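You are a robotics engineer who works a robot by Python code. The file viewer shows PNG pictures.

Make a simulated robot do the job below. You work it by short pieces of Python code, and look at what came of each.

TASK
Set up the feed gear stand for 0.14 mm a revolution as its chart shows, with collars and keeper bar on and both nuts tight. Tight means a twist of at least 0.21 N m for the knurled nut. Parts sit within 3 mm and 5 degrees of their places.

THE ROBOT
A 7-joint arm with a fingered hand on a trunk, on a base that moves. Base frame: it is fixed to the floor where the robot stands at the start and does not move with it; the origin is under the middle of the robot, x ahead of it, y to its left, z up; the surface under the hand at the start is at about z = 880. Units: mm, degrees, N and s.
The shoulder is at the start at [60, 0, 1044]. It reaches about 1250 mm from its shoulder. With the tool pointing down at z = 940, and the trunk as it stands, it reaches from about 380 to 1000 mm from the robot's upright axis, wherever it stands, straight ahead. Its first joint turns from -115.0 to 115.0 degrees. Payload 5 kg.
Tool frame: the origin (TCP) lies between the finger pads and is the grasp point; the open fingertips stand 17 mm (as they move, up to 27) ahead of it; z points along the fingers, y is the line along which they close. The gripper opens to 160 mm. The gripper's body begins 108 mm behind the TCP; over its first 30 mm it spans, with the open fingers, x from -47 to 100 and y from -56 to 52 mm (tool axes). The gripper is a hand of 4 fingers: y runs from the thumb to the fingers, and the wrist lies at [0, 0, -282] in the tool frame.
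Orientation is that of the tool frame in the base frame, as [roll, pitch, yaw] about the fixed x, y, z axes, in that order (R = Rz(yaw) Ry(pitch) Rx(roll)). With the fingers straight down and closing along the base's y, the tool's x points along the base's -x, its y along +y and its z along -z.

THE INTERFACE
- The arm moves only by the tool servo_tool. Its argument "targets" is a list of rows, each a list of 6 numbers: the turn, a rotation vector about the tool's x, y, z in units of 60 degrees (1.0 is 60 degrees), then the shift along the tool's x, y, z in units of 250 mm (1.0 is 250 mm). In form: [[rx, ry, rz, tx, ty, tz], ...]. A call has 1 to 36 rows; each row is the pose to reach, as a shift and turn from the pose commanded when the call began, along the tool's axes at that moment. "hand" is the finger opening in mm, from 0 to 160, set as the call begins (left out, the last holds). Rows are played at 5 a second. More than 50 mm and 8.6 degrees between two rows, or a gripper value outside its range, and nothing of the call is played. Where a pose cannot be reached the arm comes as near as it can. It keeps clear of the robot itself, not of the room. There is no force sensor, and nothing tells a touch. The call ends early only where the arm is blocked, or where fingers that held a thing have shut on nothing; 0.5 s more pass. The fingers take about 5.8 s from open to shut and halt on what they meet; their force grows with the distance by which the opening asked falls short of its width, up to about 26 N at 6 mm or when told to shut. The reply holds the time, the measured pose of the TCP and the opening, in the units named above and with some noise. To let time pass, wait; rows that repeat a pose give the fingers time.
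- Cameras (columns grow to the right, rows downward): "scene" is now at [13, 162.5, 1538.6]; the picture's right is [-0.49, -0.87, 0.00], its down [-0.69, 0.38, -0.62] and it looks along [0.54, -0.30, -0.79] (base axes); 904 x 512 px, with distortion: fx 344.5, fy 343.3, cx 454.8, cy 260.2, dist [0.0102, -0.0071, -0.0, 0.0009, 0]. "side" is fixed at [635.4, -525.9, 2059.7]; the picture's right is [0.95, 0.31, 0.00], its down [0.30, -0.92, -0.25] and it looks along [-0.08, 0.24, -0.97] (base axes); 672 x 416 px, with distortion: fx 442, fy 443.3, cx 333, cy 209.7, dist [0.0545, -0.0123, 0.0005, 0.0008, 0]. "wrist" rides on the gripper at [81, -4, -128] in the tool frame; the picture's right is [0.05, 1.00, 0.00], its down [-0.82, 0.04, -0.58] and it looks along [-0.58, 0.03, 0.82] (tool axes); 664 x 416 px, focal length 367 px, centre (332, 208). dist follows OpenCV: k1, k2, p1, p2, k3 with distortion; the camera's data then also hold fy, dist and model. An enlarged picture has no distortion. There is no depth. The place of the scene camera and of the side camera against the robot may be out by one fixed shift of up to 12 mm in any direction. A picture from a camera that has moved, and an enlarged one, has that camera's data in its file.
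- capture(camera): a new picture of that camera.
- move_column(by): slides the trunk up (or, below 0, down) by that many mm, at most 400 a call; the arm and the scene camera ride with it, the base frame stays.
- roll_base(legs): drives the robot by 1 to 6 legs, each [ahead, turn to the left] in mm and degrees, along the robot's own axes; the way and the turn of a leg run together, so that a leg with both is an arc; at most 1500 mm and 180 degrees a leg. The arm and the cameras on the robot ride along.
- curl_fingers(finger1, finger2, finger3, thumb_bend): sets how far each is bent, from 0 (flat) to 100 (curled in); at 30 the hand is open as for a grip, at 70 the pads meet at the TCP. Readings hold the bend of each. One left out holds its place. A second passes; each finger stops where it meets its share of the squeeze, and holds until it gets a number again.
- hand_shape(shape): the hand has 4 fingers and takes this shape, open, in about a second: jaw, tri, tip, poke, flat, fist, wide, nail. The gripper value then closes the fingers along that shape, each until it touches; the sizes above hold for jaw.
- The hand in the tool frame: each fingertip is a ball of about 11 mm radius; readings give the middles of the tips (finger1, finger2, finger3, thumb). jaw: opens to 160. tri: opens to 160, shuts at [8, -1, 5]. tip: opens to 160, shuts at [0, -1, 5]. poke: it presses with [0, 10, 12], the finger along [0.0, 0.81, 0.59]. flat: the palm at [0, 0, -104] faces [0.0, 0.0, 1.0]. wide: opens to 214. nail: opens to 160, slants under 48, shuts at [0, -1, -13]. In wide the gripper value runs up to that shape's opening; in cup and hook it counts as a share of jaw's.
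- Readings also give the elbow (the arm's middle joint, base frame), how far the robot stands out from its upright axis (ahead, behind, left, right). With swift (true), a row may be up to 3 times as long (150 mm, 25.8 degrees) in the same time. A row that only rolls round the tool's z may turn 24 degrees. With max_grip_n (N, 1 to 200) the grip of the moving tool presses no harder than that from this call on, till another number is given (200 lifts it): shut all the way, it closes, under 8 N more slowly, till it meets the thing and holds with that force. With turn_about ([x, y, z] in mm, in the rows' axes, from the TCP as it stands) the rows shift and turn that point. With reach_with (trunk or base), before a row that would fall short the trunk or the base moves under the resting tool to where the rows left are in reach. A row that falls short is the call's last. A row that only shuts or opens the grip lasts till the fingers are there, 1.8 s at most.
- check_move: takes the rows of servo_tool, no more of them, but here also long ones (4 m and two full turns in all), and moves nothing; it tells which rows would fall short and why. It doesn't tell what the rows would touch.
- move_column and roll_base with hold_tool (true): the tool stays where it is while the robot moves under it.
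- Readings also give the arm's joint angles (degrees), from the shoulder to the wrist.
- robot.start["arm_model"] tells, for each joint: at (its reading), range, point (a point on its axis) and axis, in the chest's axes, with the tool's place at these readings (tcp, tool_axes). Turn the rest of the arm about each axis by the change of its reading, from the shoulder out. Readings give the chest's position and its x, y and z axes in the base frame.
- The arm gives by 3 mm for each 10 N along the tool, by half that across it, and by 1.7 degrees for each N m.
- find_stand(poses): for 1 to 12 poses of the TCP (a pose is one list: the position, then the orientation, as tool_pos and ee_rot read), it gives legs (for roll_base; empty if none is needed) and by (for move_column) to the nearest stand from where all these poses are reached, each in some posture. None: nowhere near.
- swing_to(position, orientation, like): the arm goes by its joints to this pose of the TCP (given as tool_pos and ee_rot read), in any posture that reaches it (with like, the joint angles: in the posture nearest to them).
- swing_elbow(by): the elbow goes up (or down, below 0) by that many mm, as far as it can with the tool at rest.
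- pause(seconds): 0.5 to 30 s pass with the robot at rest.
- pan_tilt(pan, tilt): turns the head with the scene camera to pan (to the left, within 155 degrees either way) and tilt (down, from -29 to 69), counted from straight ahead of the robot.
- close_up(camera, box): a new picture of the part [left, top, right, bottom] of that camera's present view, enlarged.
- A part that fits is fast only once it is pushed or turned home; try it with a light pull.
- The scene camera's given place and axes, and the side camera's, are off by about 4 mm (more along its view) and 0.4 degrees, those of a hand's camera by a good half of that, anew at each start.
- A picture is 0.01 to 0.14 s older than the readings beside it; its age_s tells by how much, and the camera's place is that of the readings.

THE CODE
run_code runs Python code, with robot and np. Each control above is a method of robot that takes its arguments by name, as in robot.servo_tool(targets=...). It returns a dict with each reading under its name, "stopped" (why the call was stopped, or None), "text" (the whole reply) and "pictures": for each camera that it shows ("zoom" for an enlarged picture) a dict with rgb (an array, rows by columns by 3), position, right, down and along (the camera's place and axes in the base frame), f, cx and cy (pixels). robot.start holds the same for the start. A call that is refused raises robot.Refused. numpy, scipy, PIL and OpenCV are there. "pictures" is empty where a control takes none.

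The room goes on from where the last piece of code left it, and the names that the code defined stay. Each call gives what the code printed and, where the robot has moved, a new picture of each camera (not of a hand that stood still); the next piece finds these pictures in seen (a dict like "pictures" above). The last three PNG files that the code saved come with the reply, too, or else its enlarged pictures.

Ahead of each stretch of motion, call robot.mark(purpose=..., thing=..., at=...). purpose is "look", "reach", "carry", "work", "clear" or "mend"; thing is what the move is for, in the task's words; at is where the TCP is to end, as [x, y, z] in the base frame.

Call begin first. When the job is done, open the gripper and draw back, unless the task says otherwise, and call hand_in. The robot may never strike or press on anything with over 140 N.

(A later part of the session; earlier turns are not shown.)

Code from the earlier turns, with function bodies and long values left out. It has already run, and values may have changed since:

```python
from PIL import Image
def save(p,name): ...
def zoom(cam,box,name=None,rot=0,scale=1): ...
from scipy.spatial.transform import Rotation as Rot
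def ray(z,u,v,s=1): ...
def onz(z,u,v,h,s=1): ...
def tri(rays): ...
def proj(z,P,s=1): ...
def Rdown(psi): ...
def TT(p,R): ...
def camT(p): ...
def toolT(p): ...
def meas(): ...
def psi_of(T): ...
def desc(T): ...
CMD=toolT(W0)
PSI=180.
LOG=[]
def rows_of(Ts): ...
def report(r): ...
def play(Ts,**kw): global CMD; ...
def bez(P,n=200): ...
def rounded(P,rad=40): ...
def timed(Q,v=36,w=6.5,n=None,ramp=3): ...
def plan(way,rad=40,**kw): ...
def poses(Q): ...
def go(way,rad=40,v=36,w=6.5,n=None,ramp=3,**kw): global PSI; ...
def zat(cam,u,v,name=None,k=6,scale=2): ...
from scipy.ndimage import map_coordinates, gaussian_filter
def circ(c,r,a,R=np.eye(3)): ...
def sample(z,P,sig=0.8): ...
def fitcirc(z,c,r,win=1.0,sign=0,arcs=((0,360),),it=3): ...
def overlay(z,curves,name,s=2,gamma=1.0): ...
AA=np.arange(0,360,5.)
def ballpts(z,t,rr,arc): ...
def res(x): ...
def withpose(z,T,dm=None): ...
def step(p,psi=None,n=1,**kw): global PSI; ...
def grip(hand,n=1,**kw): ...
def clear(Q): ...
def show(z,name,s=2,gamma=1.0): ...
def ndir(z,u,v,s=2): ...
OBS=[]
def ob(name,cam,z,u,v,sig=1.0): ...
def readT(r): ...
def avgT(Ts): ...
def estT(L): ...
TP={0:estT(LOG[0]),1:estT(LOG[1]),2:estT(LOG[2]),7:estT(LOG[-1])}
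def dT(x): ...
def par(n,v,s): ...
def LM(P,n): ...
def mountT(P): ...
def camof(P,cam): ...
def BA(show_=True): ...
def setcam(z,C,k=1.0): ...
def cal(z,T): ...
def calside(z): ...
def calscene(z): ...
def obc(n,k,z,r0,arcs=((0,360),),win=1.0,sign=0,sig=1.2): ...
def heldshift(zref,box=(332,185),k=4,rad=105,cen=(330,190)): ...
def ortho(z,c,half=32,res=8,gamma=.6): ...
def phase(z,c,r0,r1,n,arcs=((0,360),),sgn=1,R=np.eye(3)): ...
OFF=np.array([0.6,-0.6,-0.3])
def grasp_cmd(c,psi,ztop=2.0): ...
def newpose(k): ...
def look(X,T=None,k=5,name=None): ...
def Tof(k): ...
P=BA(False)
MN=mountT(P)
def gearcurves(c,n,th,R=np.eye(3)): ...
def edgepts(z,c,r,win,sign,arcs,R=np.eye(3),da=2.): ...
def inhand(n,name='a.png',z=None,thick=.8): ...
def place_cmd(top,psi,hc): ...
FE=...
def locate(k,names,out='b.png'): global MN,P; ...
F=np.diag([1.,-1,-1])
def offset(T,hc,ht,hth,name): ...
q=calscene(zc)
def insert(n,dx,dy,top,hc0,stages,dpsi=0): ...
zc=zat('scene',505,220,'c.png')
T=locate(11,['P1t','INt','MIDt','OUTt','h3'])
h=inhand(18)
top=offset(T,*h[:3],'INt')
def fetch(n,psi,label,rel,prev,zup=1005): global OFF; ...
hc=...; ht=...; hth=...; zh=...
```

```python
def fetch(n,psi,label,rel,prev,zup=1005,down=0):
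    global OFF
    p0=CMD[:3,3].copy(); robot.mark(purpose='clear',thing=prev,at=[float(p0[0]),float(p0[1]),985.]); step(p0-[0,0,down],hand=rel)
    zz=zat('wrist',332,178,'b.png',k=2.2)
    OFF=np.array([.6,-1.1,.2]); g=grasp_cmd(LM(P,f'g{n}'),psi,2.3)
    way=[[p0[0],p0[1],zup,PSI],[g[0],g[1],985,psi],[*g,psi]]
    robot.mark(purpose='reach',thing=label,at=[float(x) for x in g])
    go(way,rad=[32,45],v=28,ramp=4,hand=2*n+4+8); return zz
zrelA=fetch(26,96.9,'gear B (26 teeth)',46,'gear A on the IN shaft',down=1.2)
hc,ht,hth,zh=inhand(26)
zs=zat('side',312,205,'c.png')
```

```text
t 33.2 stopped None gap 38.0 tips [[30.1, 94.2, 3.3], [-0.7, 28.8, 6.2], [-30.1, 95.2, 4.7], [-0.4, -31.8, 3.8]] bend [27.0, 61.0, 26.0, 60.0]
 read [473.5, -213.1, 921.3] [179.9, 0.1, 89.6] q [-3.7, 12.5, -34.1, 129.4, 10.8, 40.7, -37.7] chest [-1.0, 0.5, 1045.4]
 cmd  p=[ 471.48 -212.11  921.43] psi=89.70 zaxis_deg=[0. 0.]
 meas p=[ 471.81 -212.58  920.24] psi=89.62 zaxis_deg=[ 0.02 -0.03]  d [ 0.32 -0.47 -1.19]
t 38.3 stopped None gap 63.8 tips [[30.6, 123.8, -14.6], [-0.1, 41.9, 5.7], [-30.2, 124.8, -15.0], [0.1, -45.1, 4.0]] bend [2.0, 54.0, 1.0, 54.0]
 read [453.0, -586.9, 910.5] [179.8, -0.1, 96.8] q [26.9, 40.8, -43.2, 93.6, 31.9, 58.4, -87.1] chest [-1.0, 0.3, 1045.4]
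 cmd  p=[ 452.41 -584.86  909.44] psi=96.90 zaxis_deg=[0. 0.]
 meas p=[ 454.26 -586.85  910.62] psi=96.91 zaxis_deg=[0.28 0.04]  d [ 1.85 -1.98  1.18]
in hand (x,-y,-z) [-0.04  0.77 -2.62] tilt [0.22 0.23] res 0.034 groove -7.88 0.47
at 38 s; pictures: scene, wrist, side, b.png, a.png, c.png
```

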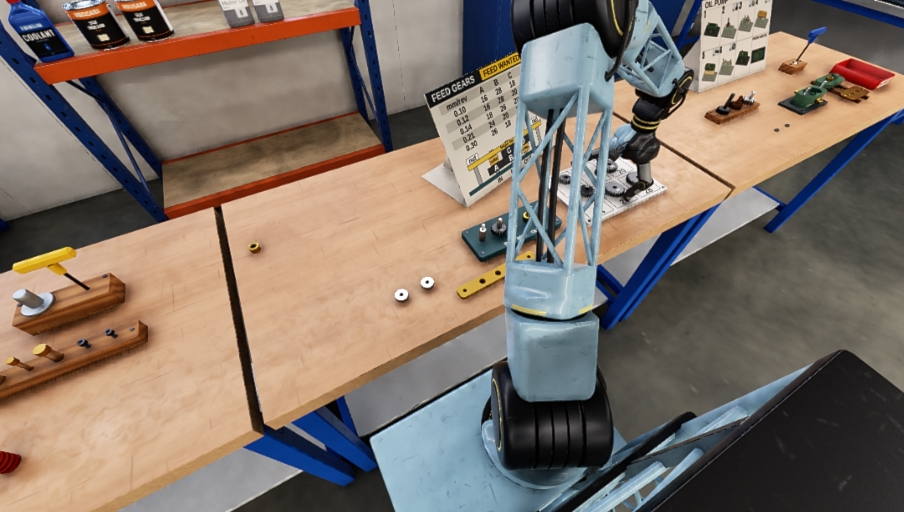

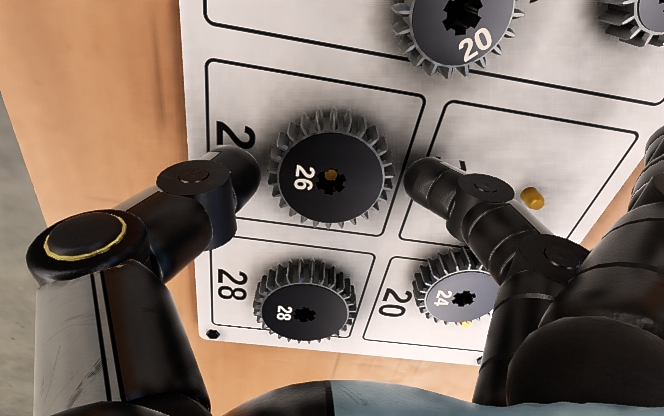

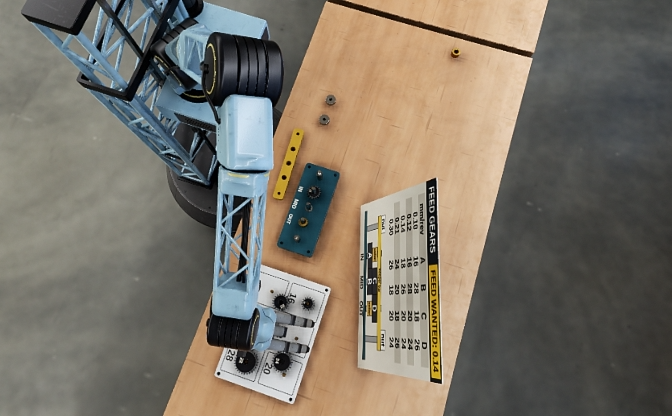

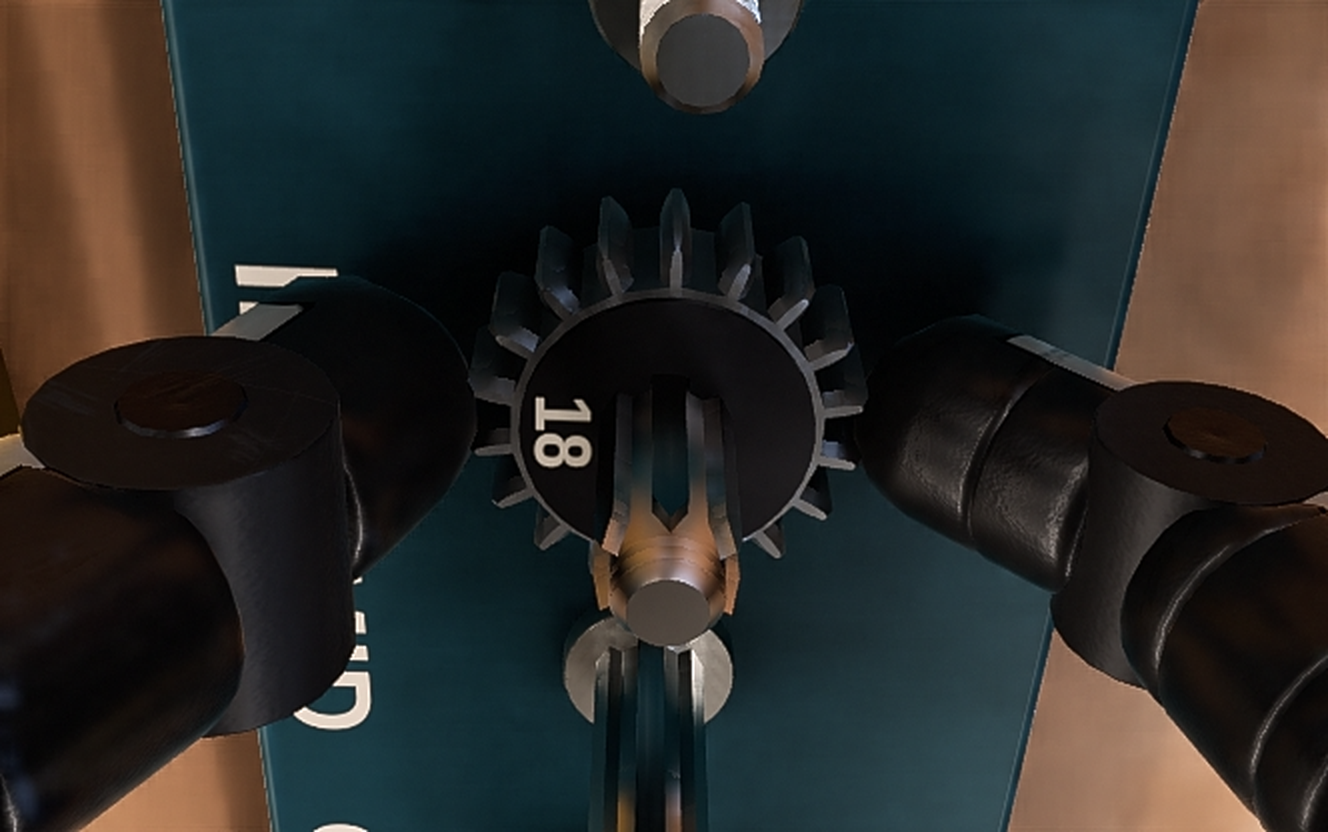

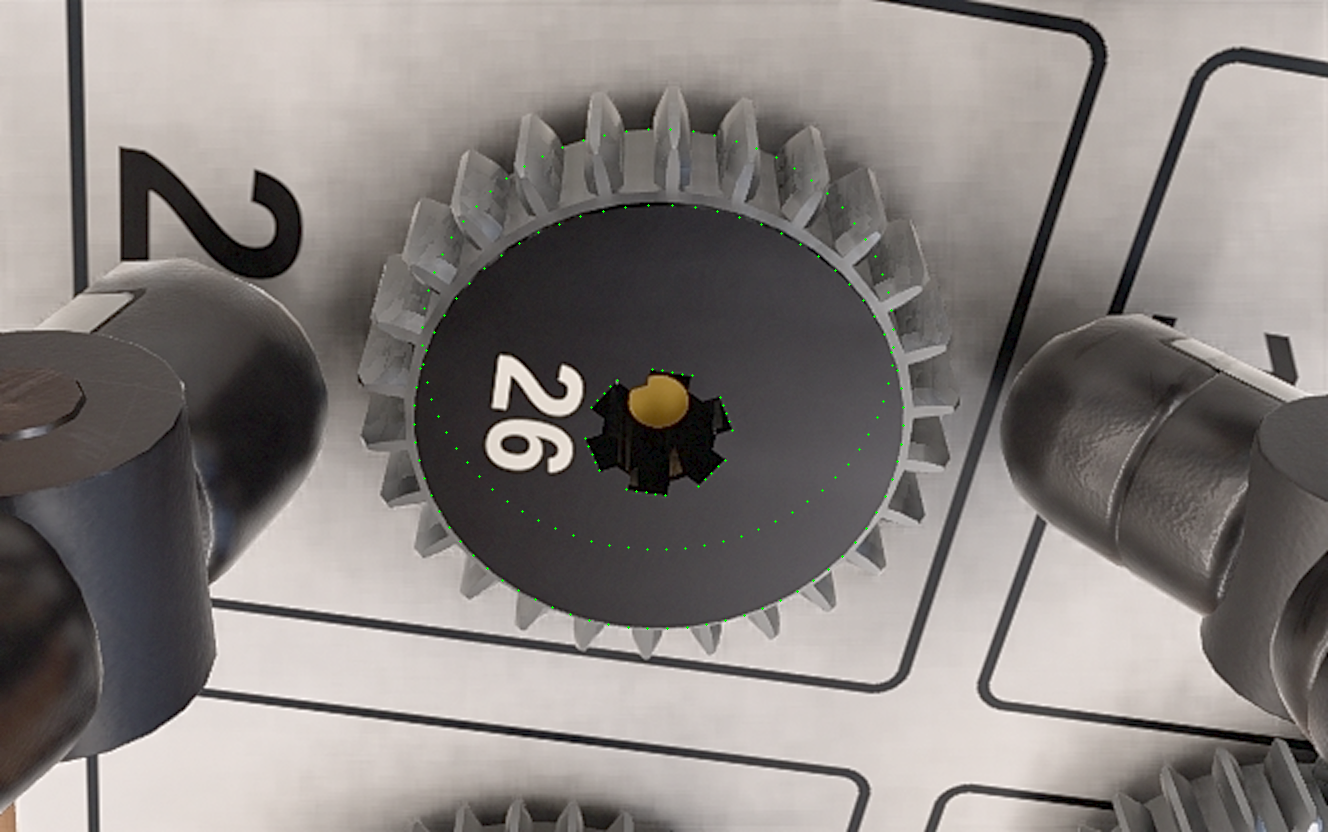

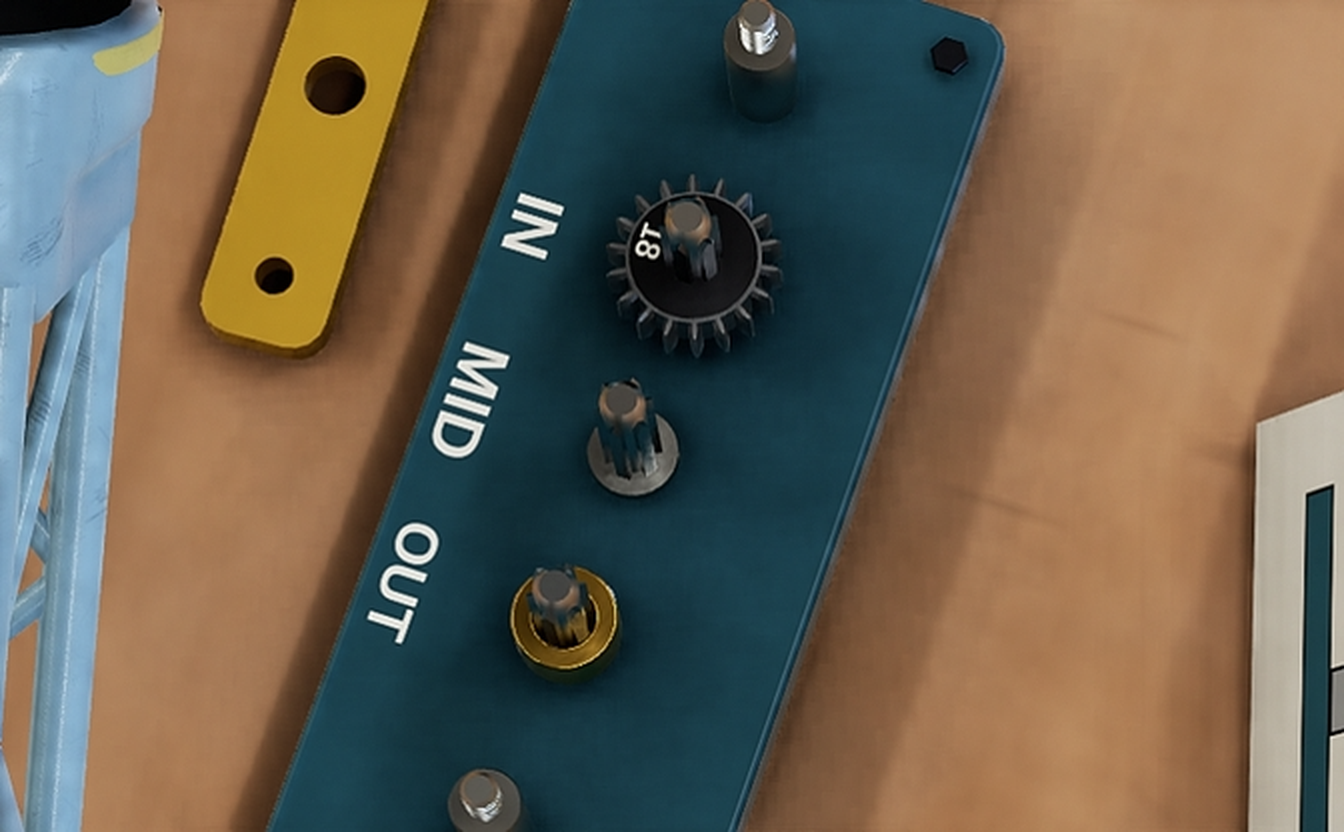

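```python
q=calside(zs); print('A',fitcirc(q,LM(P,'INf')+[0,0,16],14.5,sign=1,arcs=((150,420),)),LM(P,'INf'))
r=grip(0,max_grip_n=17)
hc,ht,hth,zh=inhand(26)
def carry(shaft,psi,label,zend,off):
    global OFF
    OFF=np.array(off); g=place_cmd(LM(P,shaft)+[0,0,19],psi,hc); p0=CMD[:3,3].copy()
    robot.mark(purpose='carry',thing=label,at=[float(g[0]),float(g[1]),zend])
    return go([[p0[0],p0[1],1000,PSI],[g[0],g[1],1005,psi],[*g,psi]],rad=[58,32],v=27,ramp=4)
if 48<r['finger_gap']<57 and np.abs(ht).max()<2:
    carry('MIDt',97.1,'gear B (26 teeth) onto the MID shaft',921.5,[0.1,-0.2,-0.5])
    T=locate(12,['INt','OUTt','P2t','h4'])
    hc,ht,hth,zh=inhand(26); top=offset(T,hc,ht,hth,'MIDt'); zc=zat('scene',515,210,'c.png')
```

```text
A (array([ 471.84, -212.38,  919.26]), 14.52, 0.098) [ 471.51 -211.96  903.26]
t 39.8 stopped None gap 50.4 tips [[30.6, 110.4, -4.9], [-0.5, 34.5, 6.7], [-30.3, 110.8, -4.1], [-0.5, -38.1, 4.2]] bend [13.0, 58.0, 13.0, 57.0]
 read [452.7, -586.9, 910.4] [179.9, -0.1, 96.8] q [26.8, 40.9, -43.2, 93.6, 31.8, 58.4, -87.0] chest [-1.0, 0.4, 1045.3]
 cmd  p=[ 452.41 -584.86  909.44] psi=96.90 zaxis_deg=[0. 0.]
 meas p=[ 454.1  -586.85  910.55] psi=96.91 zaxis_deg=[ 0.17 -0.01]  d [ 1.69 -1.98  1.11]
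in hand (x,-y,-z) [ 0.05  0.54 -2.46] tilt [0.21 0.15] res 0.037 groove -7.65 0.47
t 44.1 stopped None gap 49.8 tips [[30.5, 93.8, 4.6], [0.0, 34.7, 6.8], [-29.9, 95.0, 4.4], [-0.7, -36.9, 4.0]] bend [27.0, 58.0, 26.0, 57.0]
 read [472.3, -256.5, 969.7] [-179.9, 0.1, 96.8] q [-14.3, 13.0, -51.2, 124.0, 13.5, 48.7, -52.0] chest [-0.9, 0.5, 1044.6]
 cmd  p=[ 471.96 -255.75  970.44] psi=97.10 zaxis_deg=[0. 0.]
 meas p=[ 473.65 -255.32  969.46] psi=96.84 zaxis_deg=[-0.08  0.01]  d [ 1.69  0.43 -0.98]
INt [ 0.57 -0.19] 3.532 0.011 True
OUTt [ 0.81 -0.77] 3.536 0.018 True
P2t [ 0.96 -1.18] 3.018 0.037 True
h4 [ 0.16 -0.66] 4.502 0.032 True
worst [(('g20', ('scene', 0)), np.float64(1.3)), (('h3', ('scene', 7)), np.float64(1.0)), (('b01', 'side'), np.float64(1.0)), (('b01', ('scene', 1)), np.float64(1.0)), (('peg18', 'side'), np.float64(0.9))]
mount [ 1.23 -0.81 -6.71 -0.16  0.21  0.02  0.  ] stand [ 471.59 -255.96    0.02] [903.41] [948.63]
tool p=[ 472.09 -255.86  969.16] psi=96.79 zaxis_deg=[-0.02  0.04]  minus cmd [ 0.13 -0.11 -1.29]
in hand (x,-y,-z) [ 0.05 -0.04 -3.07] tilt [0.12 0.12] res 0.038 groove -6.44 0.44
top [ 472.12 -255.8   966.09] axis deg [0.12 0.1 ] groove 90.35 to go [ -0.53  -0.16 -17.46]
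at 44 s; pictures: scene, wrist, side, b.png, a.png, c.png
```

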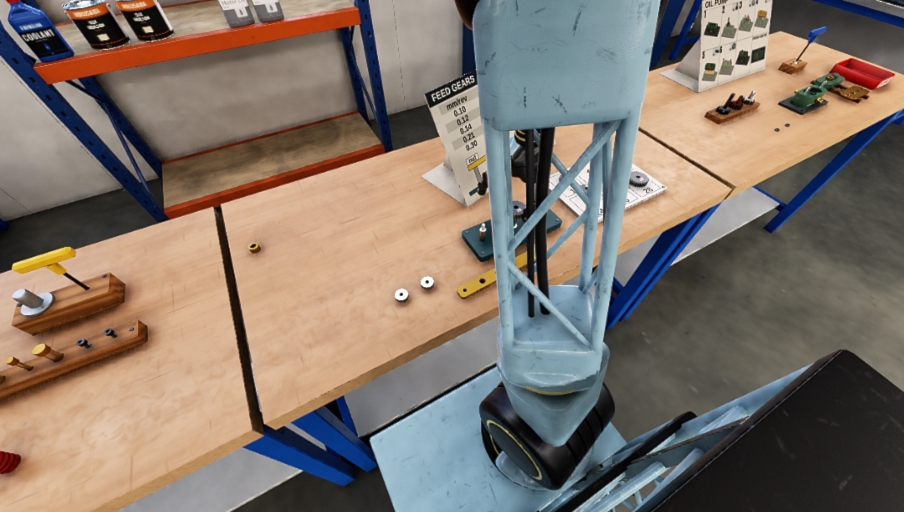

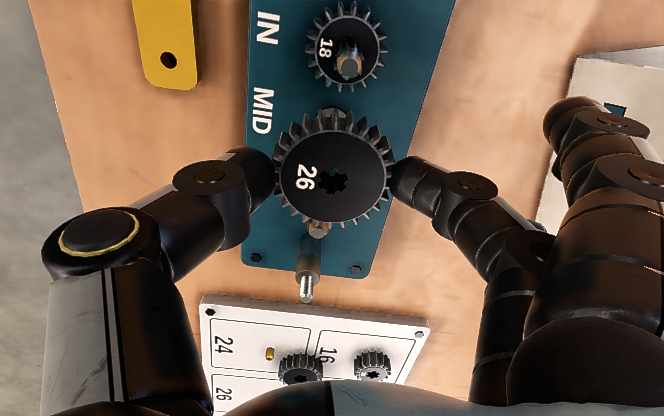

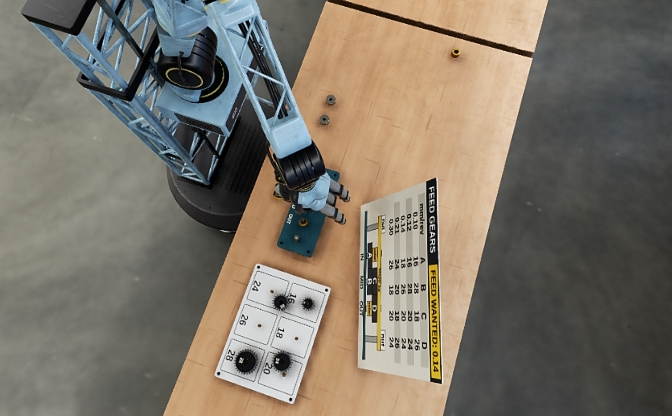

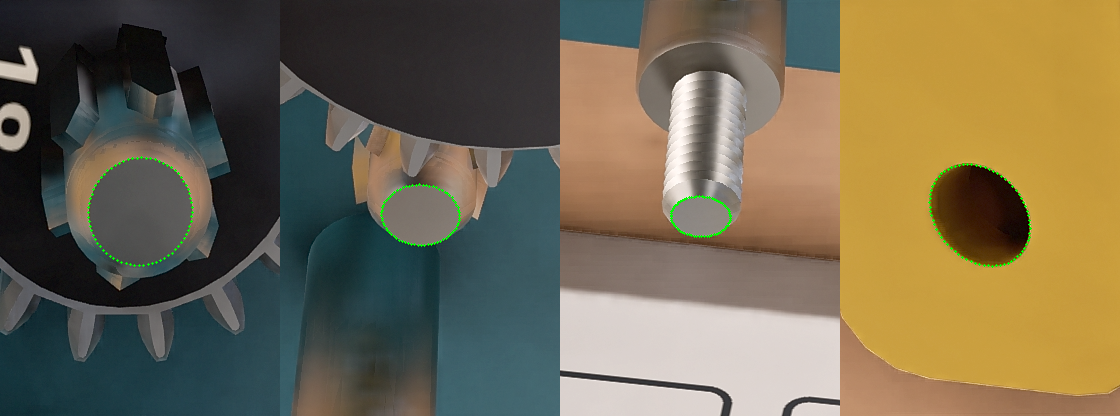

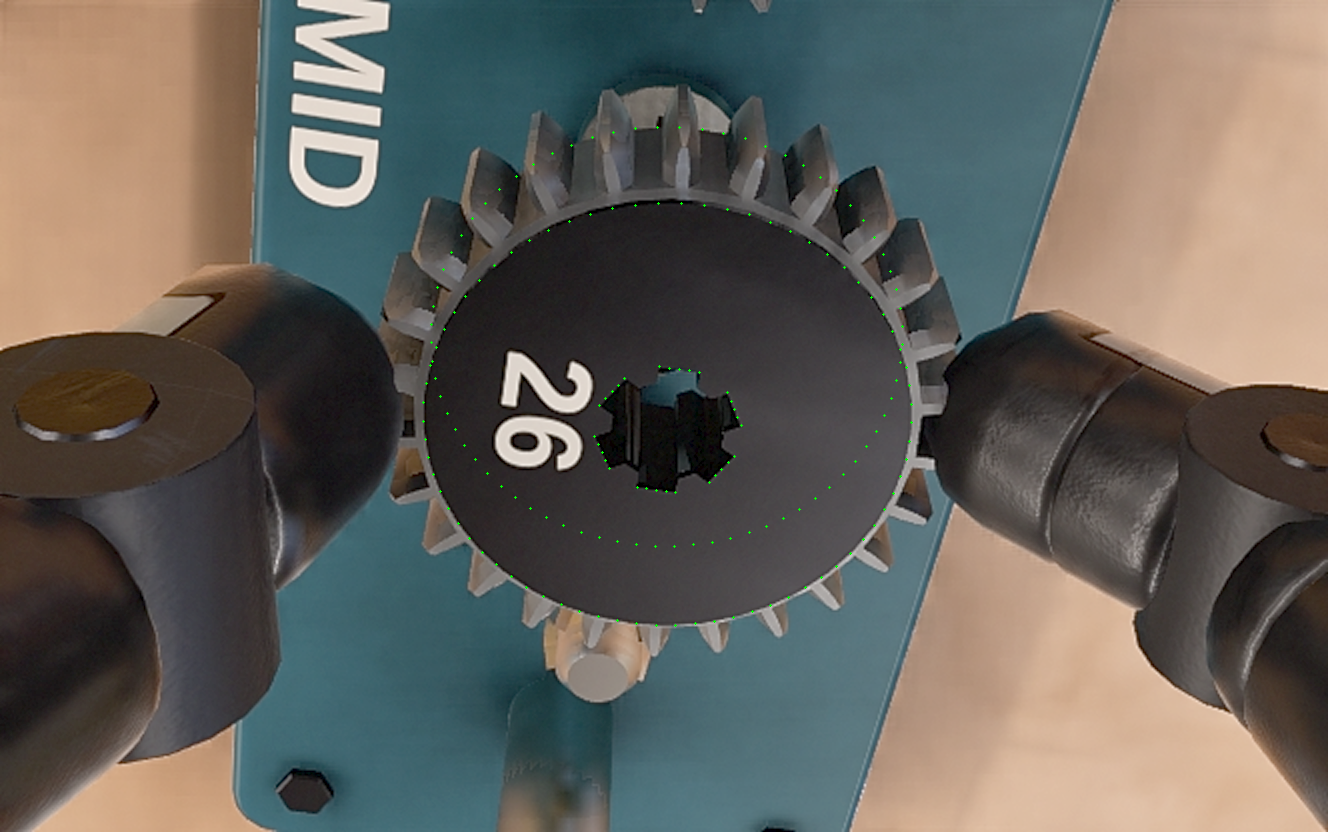

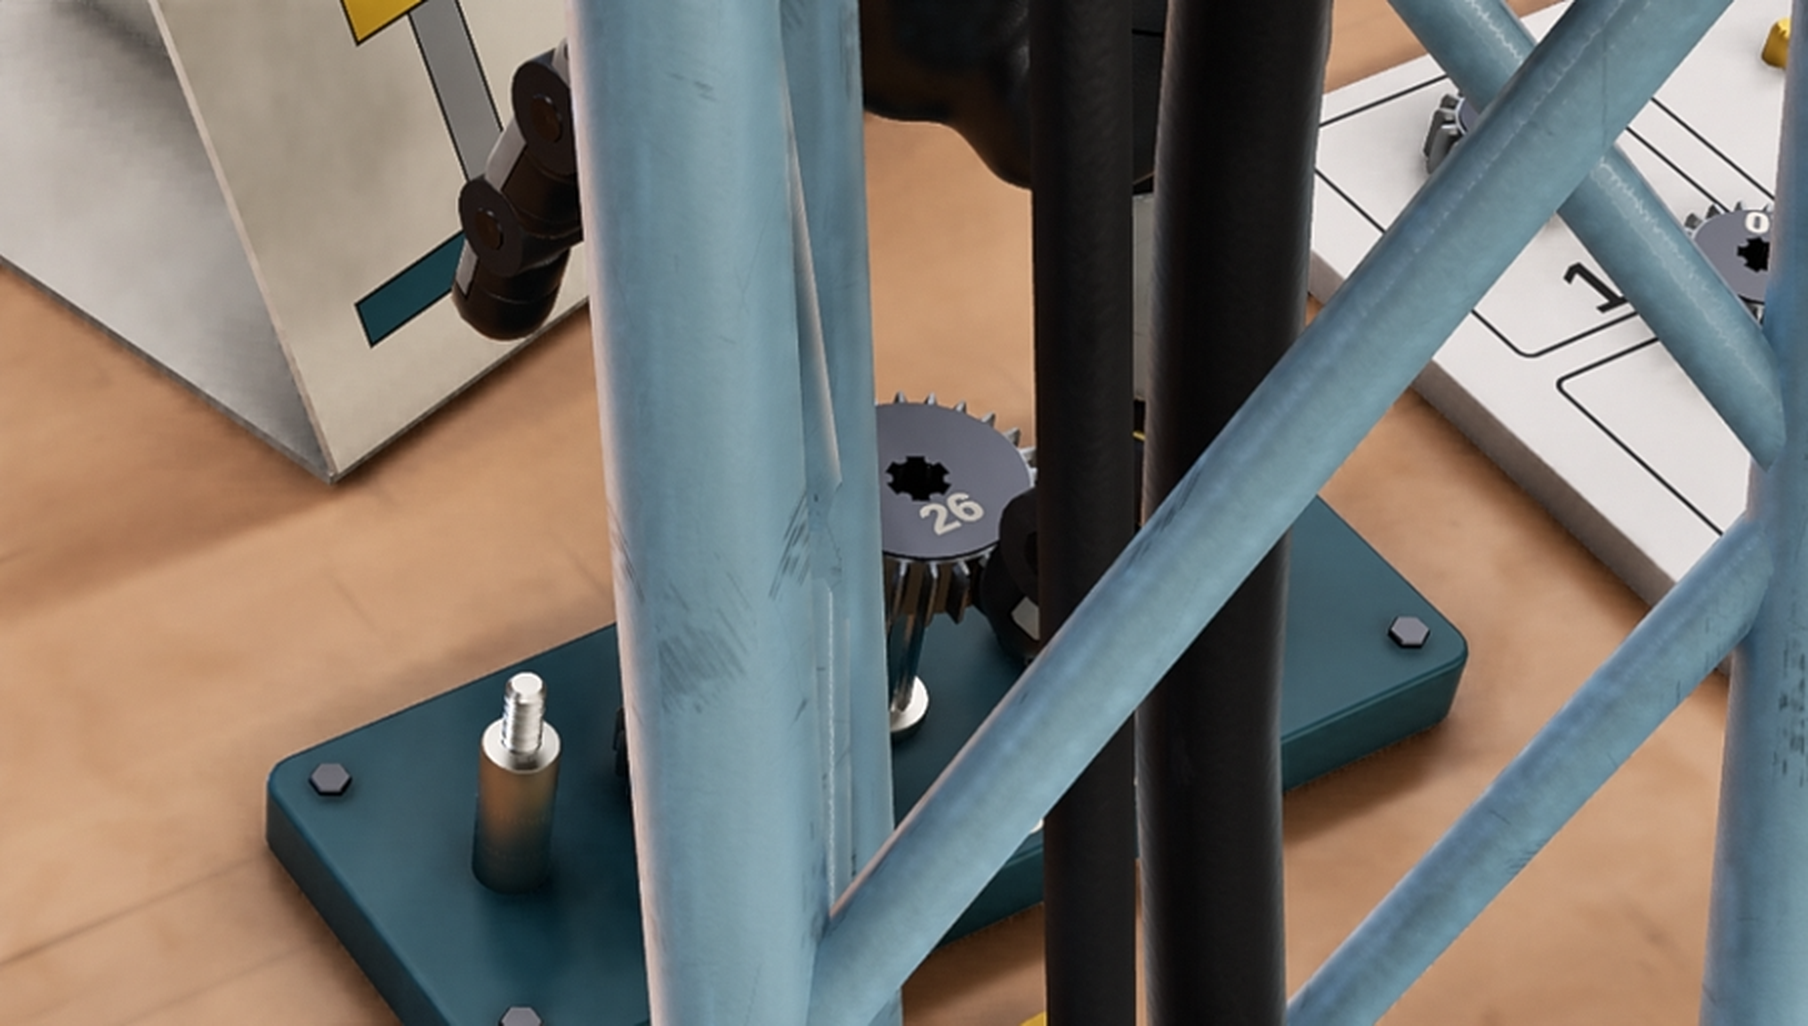

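```python
def teeth(q,c,n,arcs=((0,360),)):
    a=np.concatenate([np.arange(s,e,.25) for s,e in arcs]); r=np.linspace(n-2,n,7)
    S=np.log(sample(q,circ(c-[0,0,.8],r[None]+0*a[:,None],a[:,None]+0*r[None]),.5).sum(-1)+15).mean(1)
    S=gaussian_filter(S,2)-gaussian_filter(S,8); p=360/n; ph=np.arange(0,p,.1)
    sc=np.array([S[np.abs((a-x+p/2)%p-p/2)<.6].mean() for x in ph]); x=ph[sc.argmax()]
    return round(float((x-90+p/2)%p-p/2+90),2),round(float(sc.max()/sc.std()),1)
cA=LM(P,'INf')+[0,0,16]; zA=look(cA,T,k=4); qA=cal(zA,T); qB=cal(zh,T)
print('A',fitcirc(qA,cA,14.5,sign=1),teeth(qA,cA,18),'B',teeth(qB,top,26))
Image.fromarray(np.concatenate([ortho(qA,cA,res=10)[:530],ortho(qB,top,res=10)[20:]],0)).save('a.png')
```

```text
A (array([ 471.75, -212.21,  919.41]), 14.549, 0.032) (89.7, 2.2) B (83.08, 2.5)
at 44 s; pictures: a.png
```

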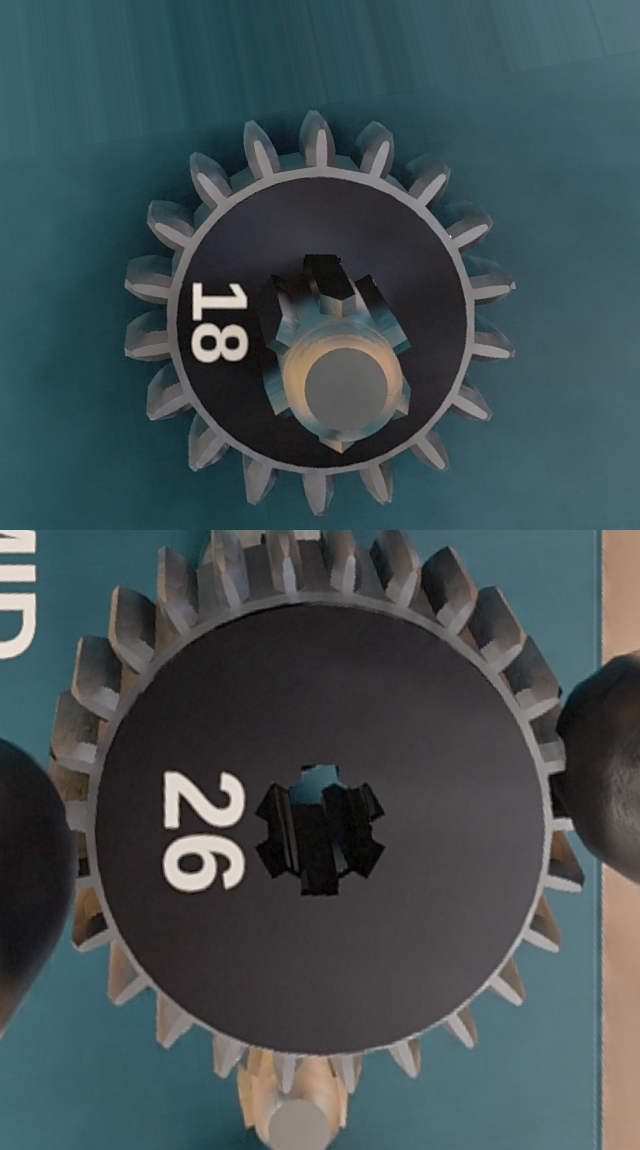

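```python
ok=insert(26,-.55,-.1,top,hc,[(918.4,5)])
T=locate(13,['INt','MIDt','OUTt','P2t'])
h=inhand(26); top=offset(T,*h[:3],'MIDt')
```

```text
t 46.4 stopped None gap 49.8 tips [[30.5, 93.8, 4.6], [0.0, 34.7, 6.8], [-29.9, 95.0, 4.4], [-0.7, -36.9, 4.0]] bend [27.0, 58.0, 26.0, 57.0]
 read [470.7, -257.2, 922.0] [-179.9, -0.1, 96.9] q [-11.4, 17.8, -49.2, 126.4, 19.6, 43.5, -57.8] chest [-0.8, 0.5, 1044.8]
 cmd  p=[ 471.41 -255.85  922.76] psi=97.10 zaxis_deg=[0. 0.]
 meas p=[ 472.6  -257.21  922.58] psi=96.91 zaxis_deg=[-0.06  0.01]  d [ 1.19 -1.36 -0.18]
in hand (x,-y,-z) [ 0.06 -0.24 -3.14] tilt [0.13 0.36] res 0.039 groove 11.65 0.14
dz -0.31249370406465005 moved in hand [ 0.01 -0.2  -0.07]
INt [ 0.33 -0.73] 3.498 0.009 True
MIDt [ 0.39 -0.59] 3.508 0.01 True
OUTt [ 0.45 -0.42] 3.501 0.018 True
P2t [ 0.54 -0.24] 2.964 0.033 True
worst [(('g20', ('scene', 0)), np.float64(1.3)), (('h3', ('scene', 7)), np.float64(1.0)), (('b01', 'side'), np.float64(1.0)), (('b01', ('scene', 1)), np.float64(1.0)), (('peg18', 'side'), np.float64(0.9))]
mount [ 1.32 -0.81 -6.76 -0.16  0.2   0.03  0.  ] stand [ 471.64 -256.02    0.02] [903.41] [948.62]
tool p=[ 471.2  -256.08  922.68] psi=96.90 zaxis_deg=[-0.05 -0.01]  minus cmd [-0.21 -0.23 -0.08]
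in hand (x,-y,-z) [ 0.1  -0.24 -3.12] tilt [0.09 0.36] res 0.039 groove 11.66 0.13
top [ 471.42 -255.95  919.56] axis deg [0.09 0.37] groove 108.56 to go [ 0.22 -0.07 29.07]
at 46 s; pictures: scene, wrist, side, b.png, a.png
```

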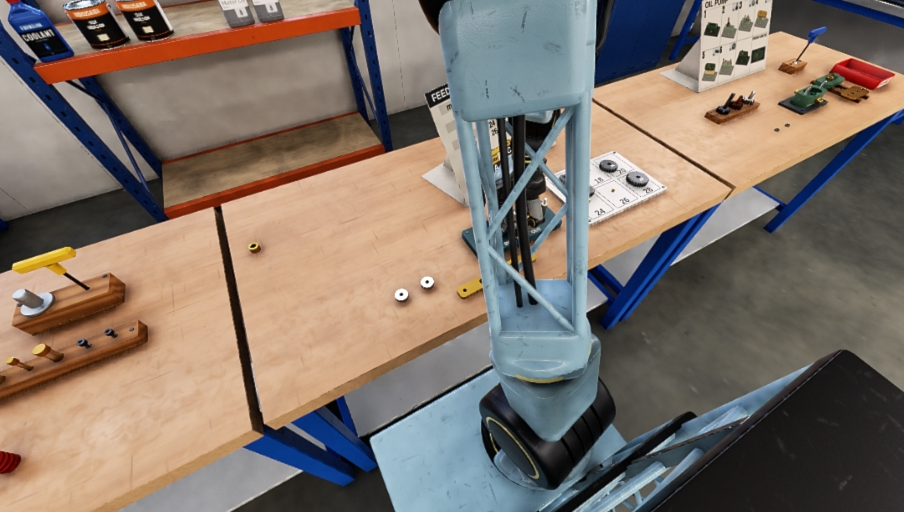

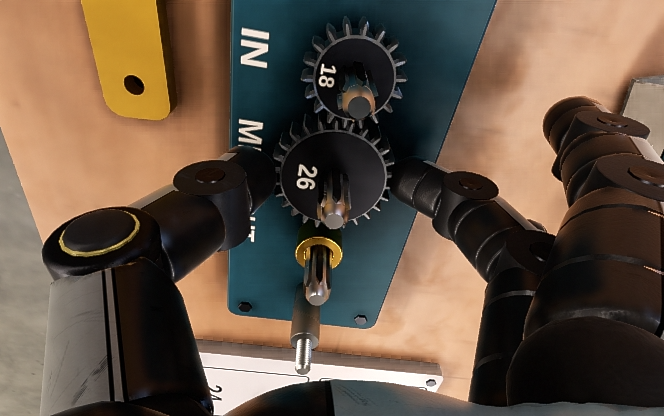

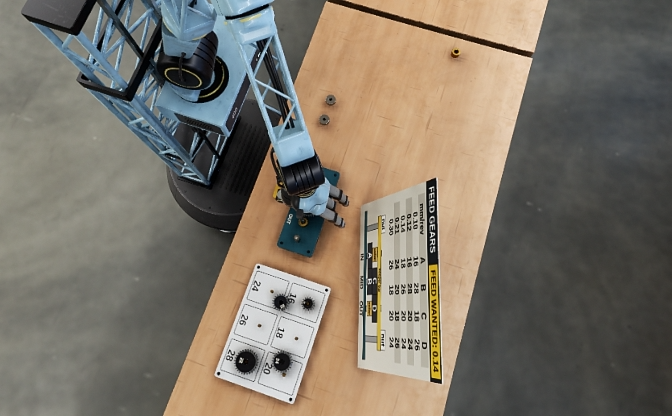

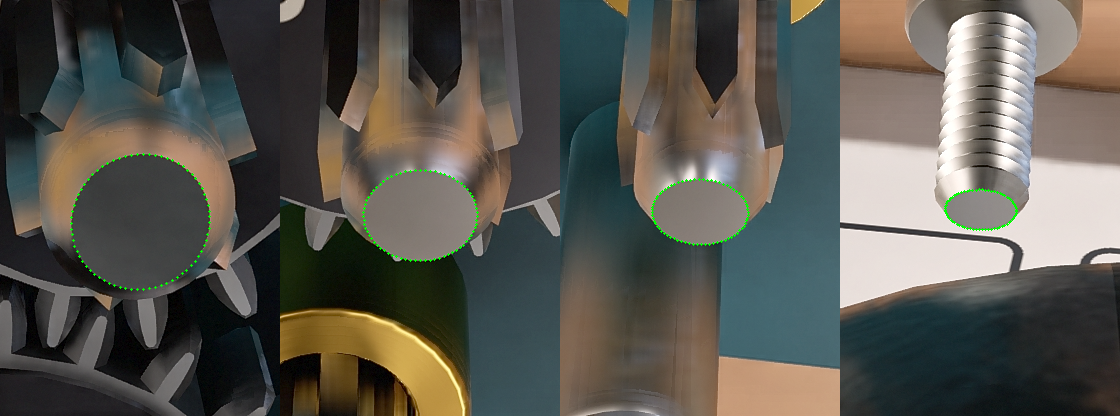

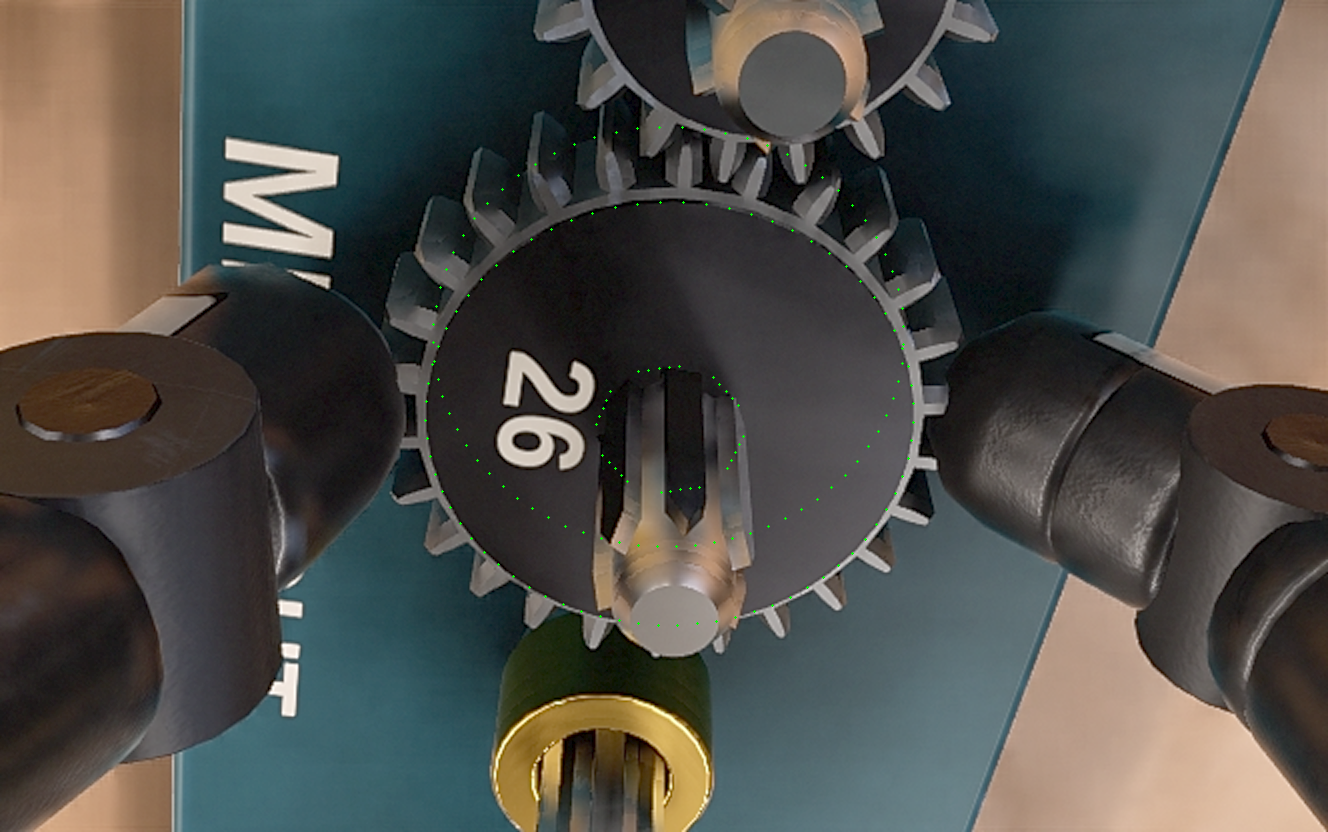

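```python
def fetch(n,psi,label,rel,prev,zup=1005):
    global OFF
    p0=CMD[:3,3].copy(); OFF=np.array([.6,-1.1,.2]); g=grasp_cmd(LM(P,f'g{n}'),psi,2.1)
    way=[[p0[0],p0[1],zup,PSI],[g[0],g[1],985,psi],[*g,psi]]
    Q=plan(way,rad=[32,45],v=28,ramp=4); c=robot.check_move(targets=rows_of(poses(Q)))['text']; print(len(Q),clear(Q),c)
    assert c.startswith('every')
    robot.mark(purpose='clear',thing=prev,at=[float(p0[0]),float(p0[1]),985.]); grip(rel)
    zz=zat('wrist',332,178,'b.png',k=2.2)
    robot.mark(purpose='reach',thing=label,at=[float(x) for x in g])
    go(way,rad=[32,45],v=28,ramp=4,hand=2*n+4+8); return zz
zrelB=fetch(20,26.4,'gear C (20 teeth)',63,'gear B on the MID shaft')
hc,ht,hth,zh=inhand(20)
zs=zat('side',312,205,'c.png')
```

```text
19 19.006634483507874 every row is in reach
fingertips at the last pose, as now bent (base frame): [[554.0, -586.0, 904.0], [500.0, -546.0, 903.0], [500.0, -613.0, 904.0], [468.0, -482.0, 905.0]]
t 47.9 stopped None gap 63.7 tips [[30.2, 121.4, -12.5], [-0.5, 42.2, 5.2], [-29.7, 121.7, -12.3], [0.2, -44.5, 4.0]] bend [4.0, 54.0, 4.0, 54.0]
 read [472.0, -257.3, 922.0] [-179.9, 0.0, 96.8] q [-11.3, 17.9, -49.2, 126.5, 19.7, 43.4, -57.9] chest [-0.9, 0.5, 1044.7]
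 cmd  p=[ 471.41 -255.85  922.76] psi=97.10 zaxis_deg=[0. 0.]
 meas p=[ 471.37 -256.8   921.71] psi=96.92 zaxis_deg=[-0.03  0.06]  d [-0.04 -0.95 -1.04]
t 52.2 stopped None gap 51.5 tips [[30.2, 121.4, -12.5], [0.6, 35.6, 6.3], [-29.7, 121.7, -12.3], [0.5, -39.4, 4.0]] bend [3.0, 57.0, 3.0, 57.0]
 read [482.9, -514.1, 911.3] [-179.7, 0.0, 26.7] q [11.9, 42.6, -55.7, 99.9, 40.2, 60.0, -18.8] chest [-1.0, 0.5, 1045.0]
 cmd  p=[ 484.68 -513.57  909.38] psi=26.40 zaxis_deg=[0. 0.]
 meas p=[ 483.87 -514.68  910.84] psi=26.67 zaxis_deg=[-0.15  0.07]  d [-0.81 -1.12  1.46]
in hand (x,-y,-z) [ 0.61 -0.78 -2.95] tilt [-0.14  0.18] res 0.029 groove 17.49 0.59
at 52 s; pictures: scene, wrist, side, b.png, a.png, c.png
```

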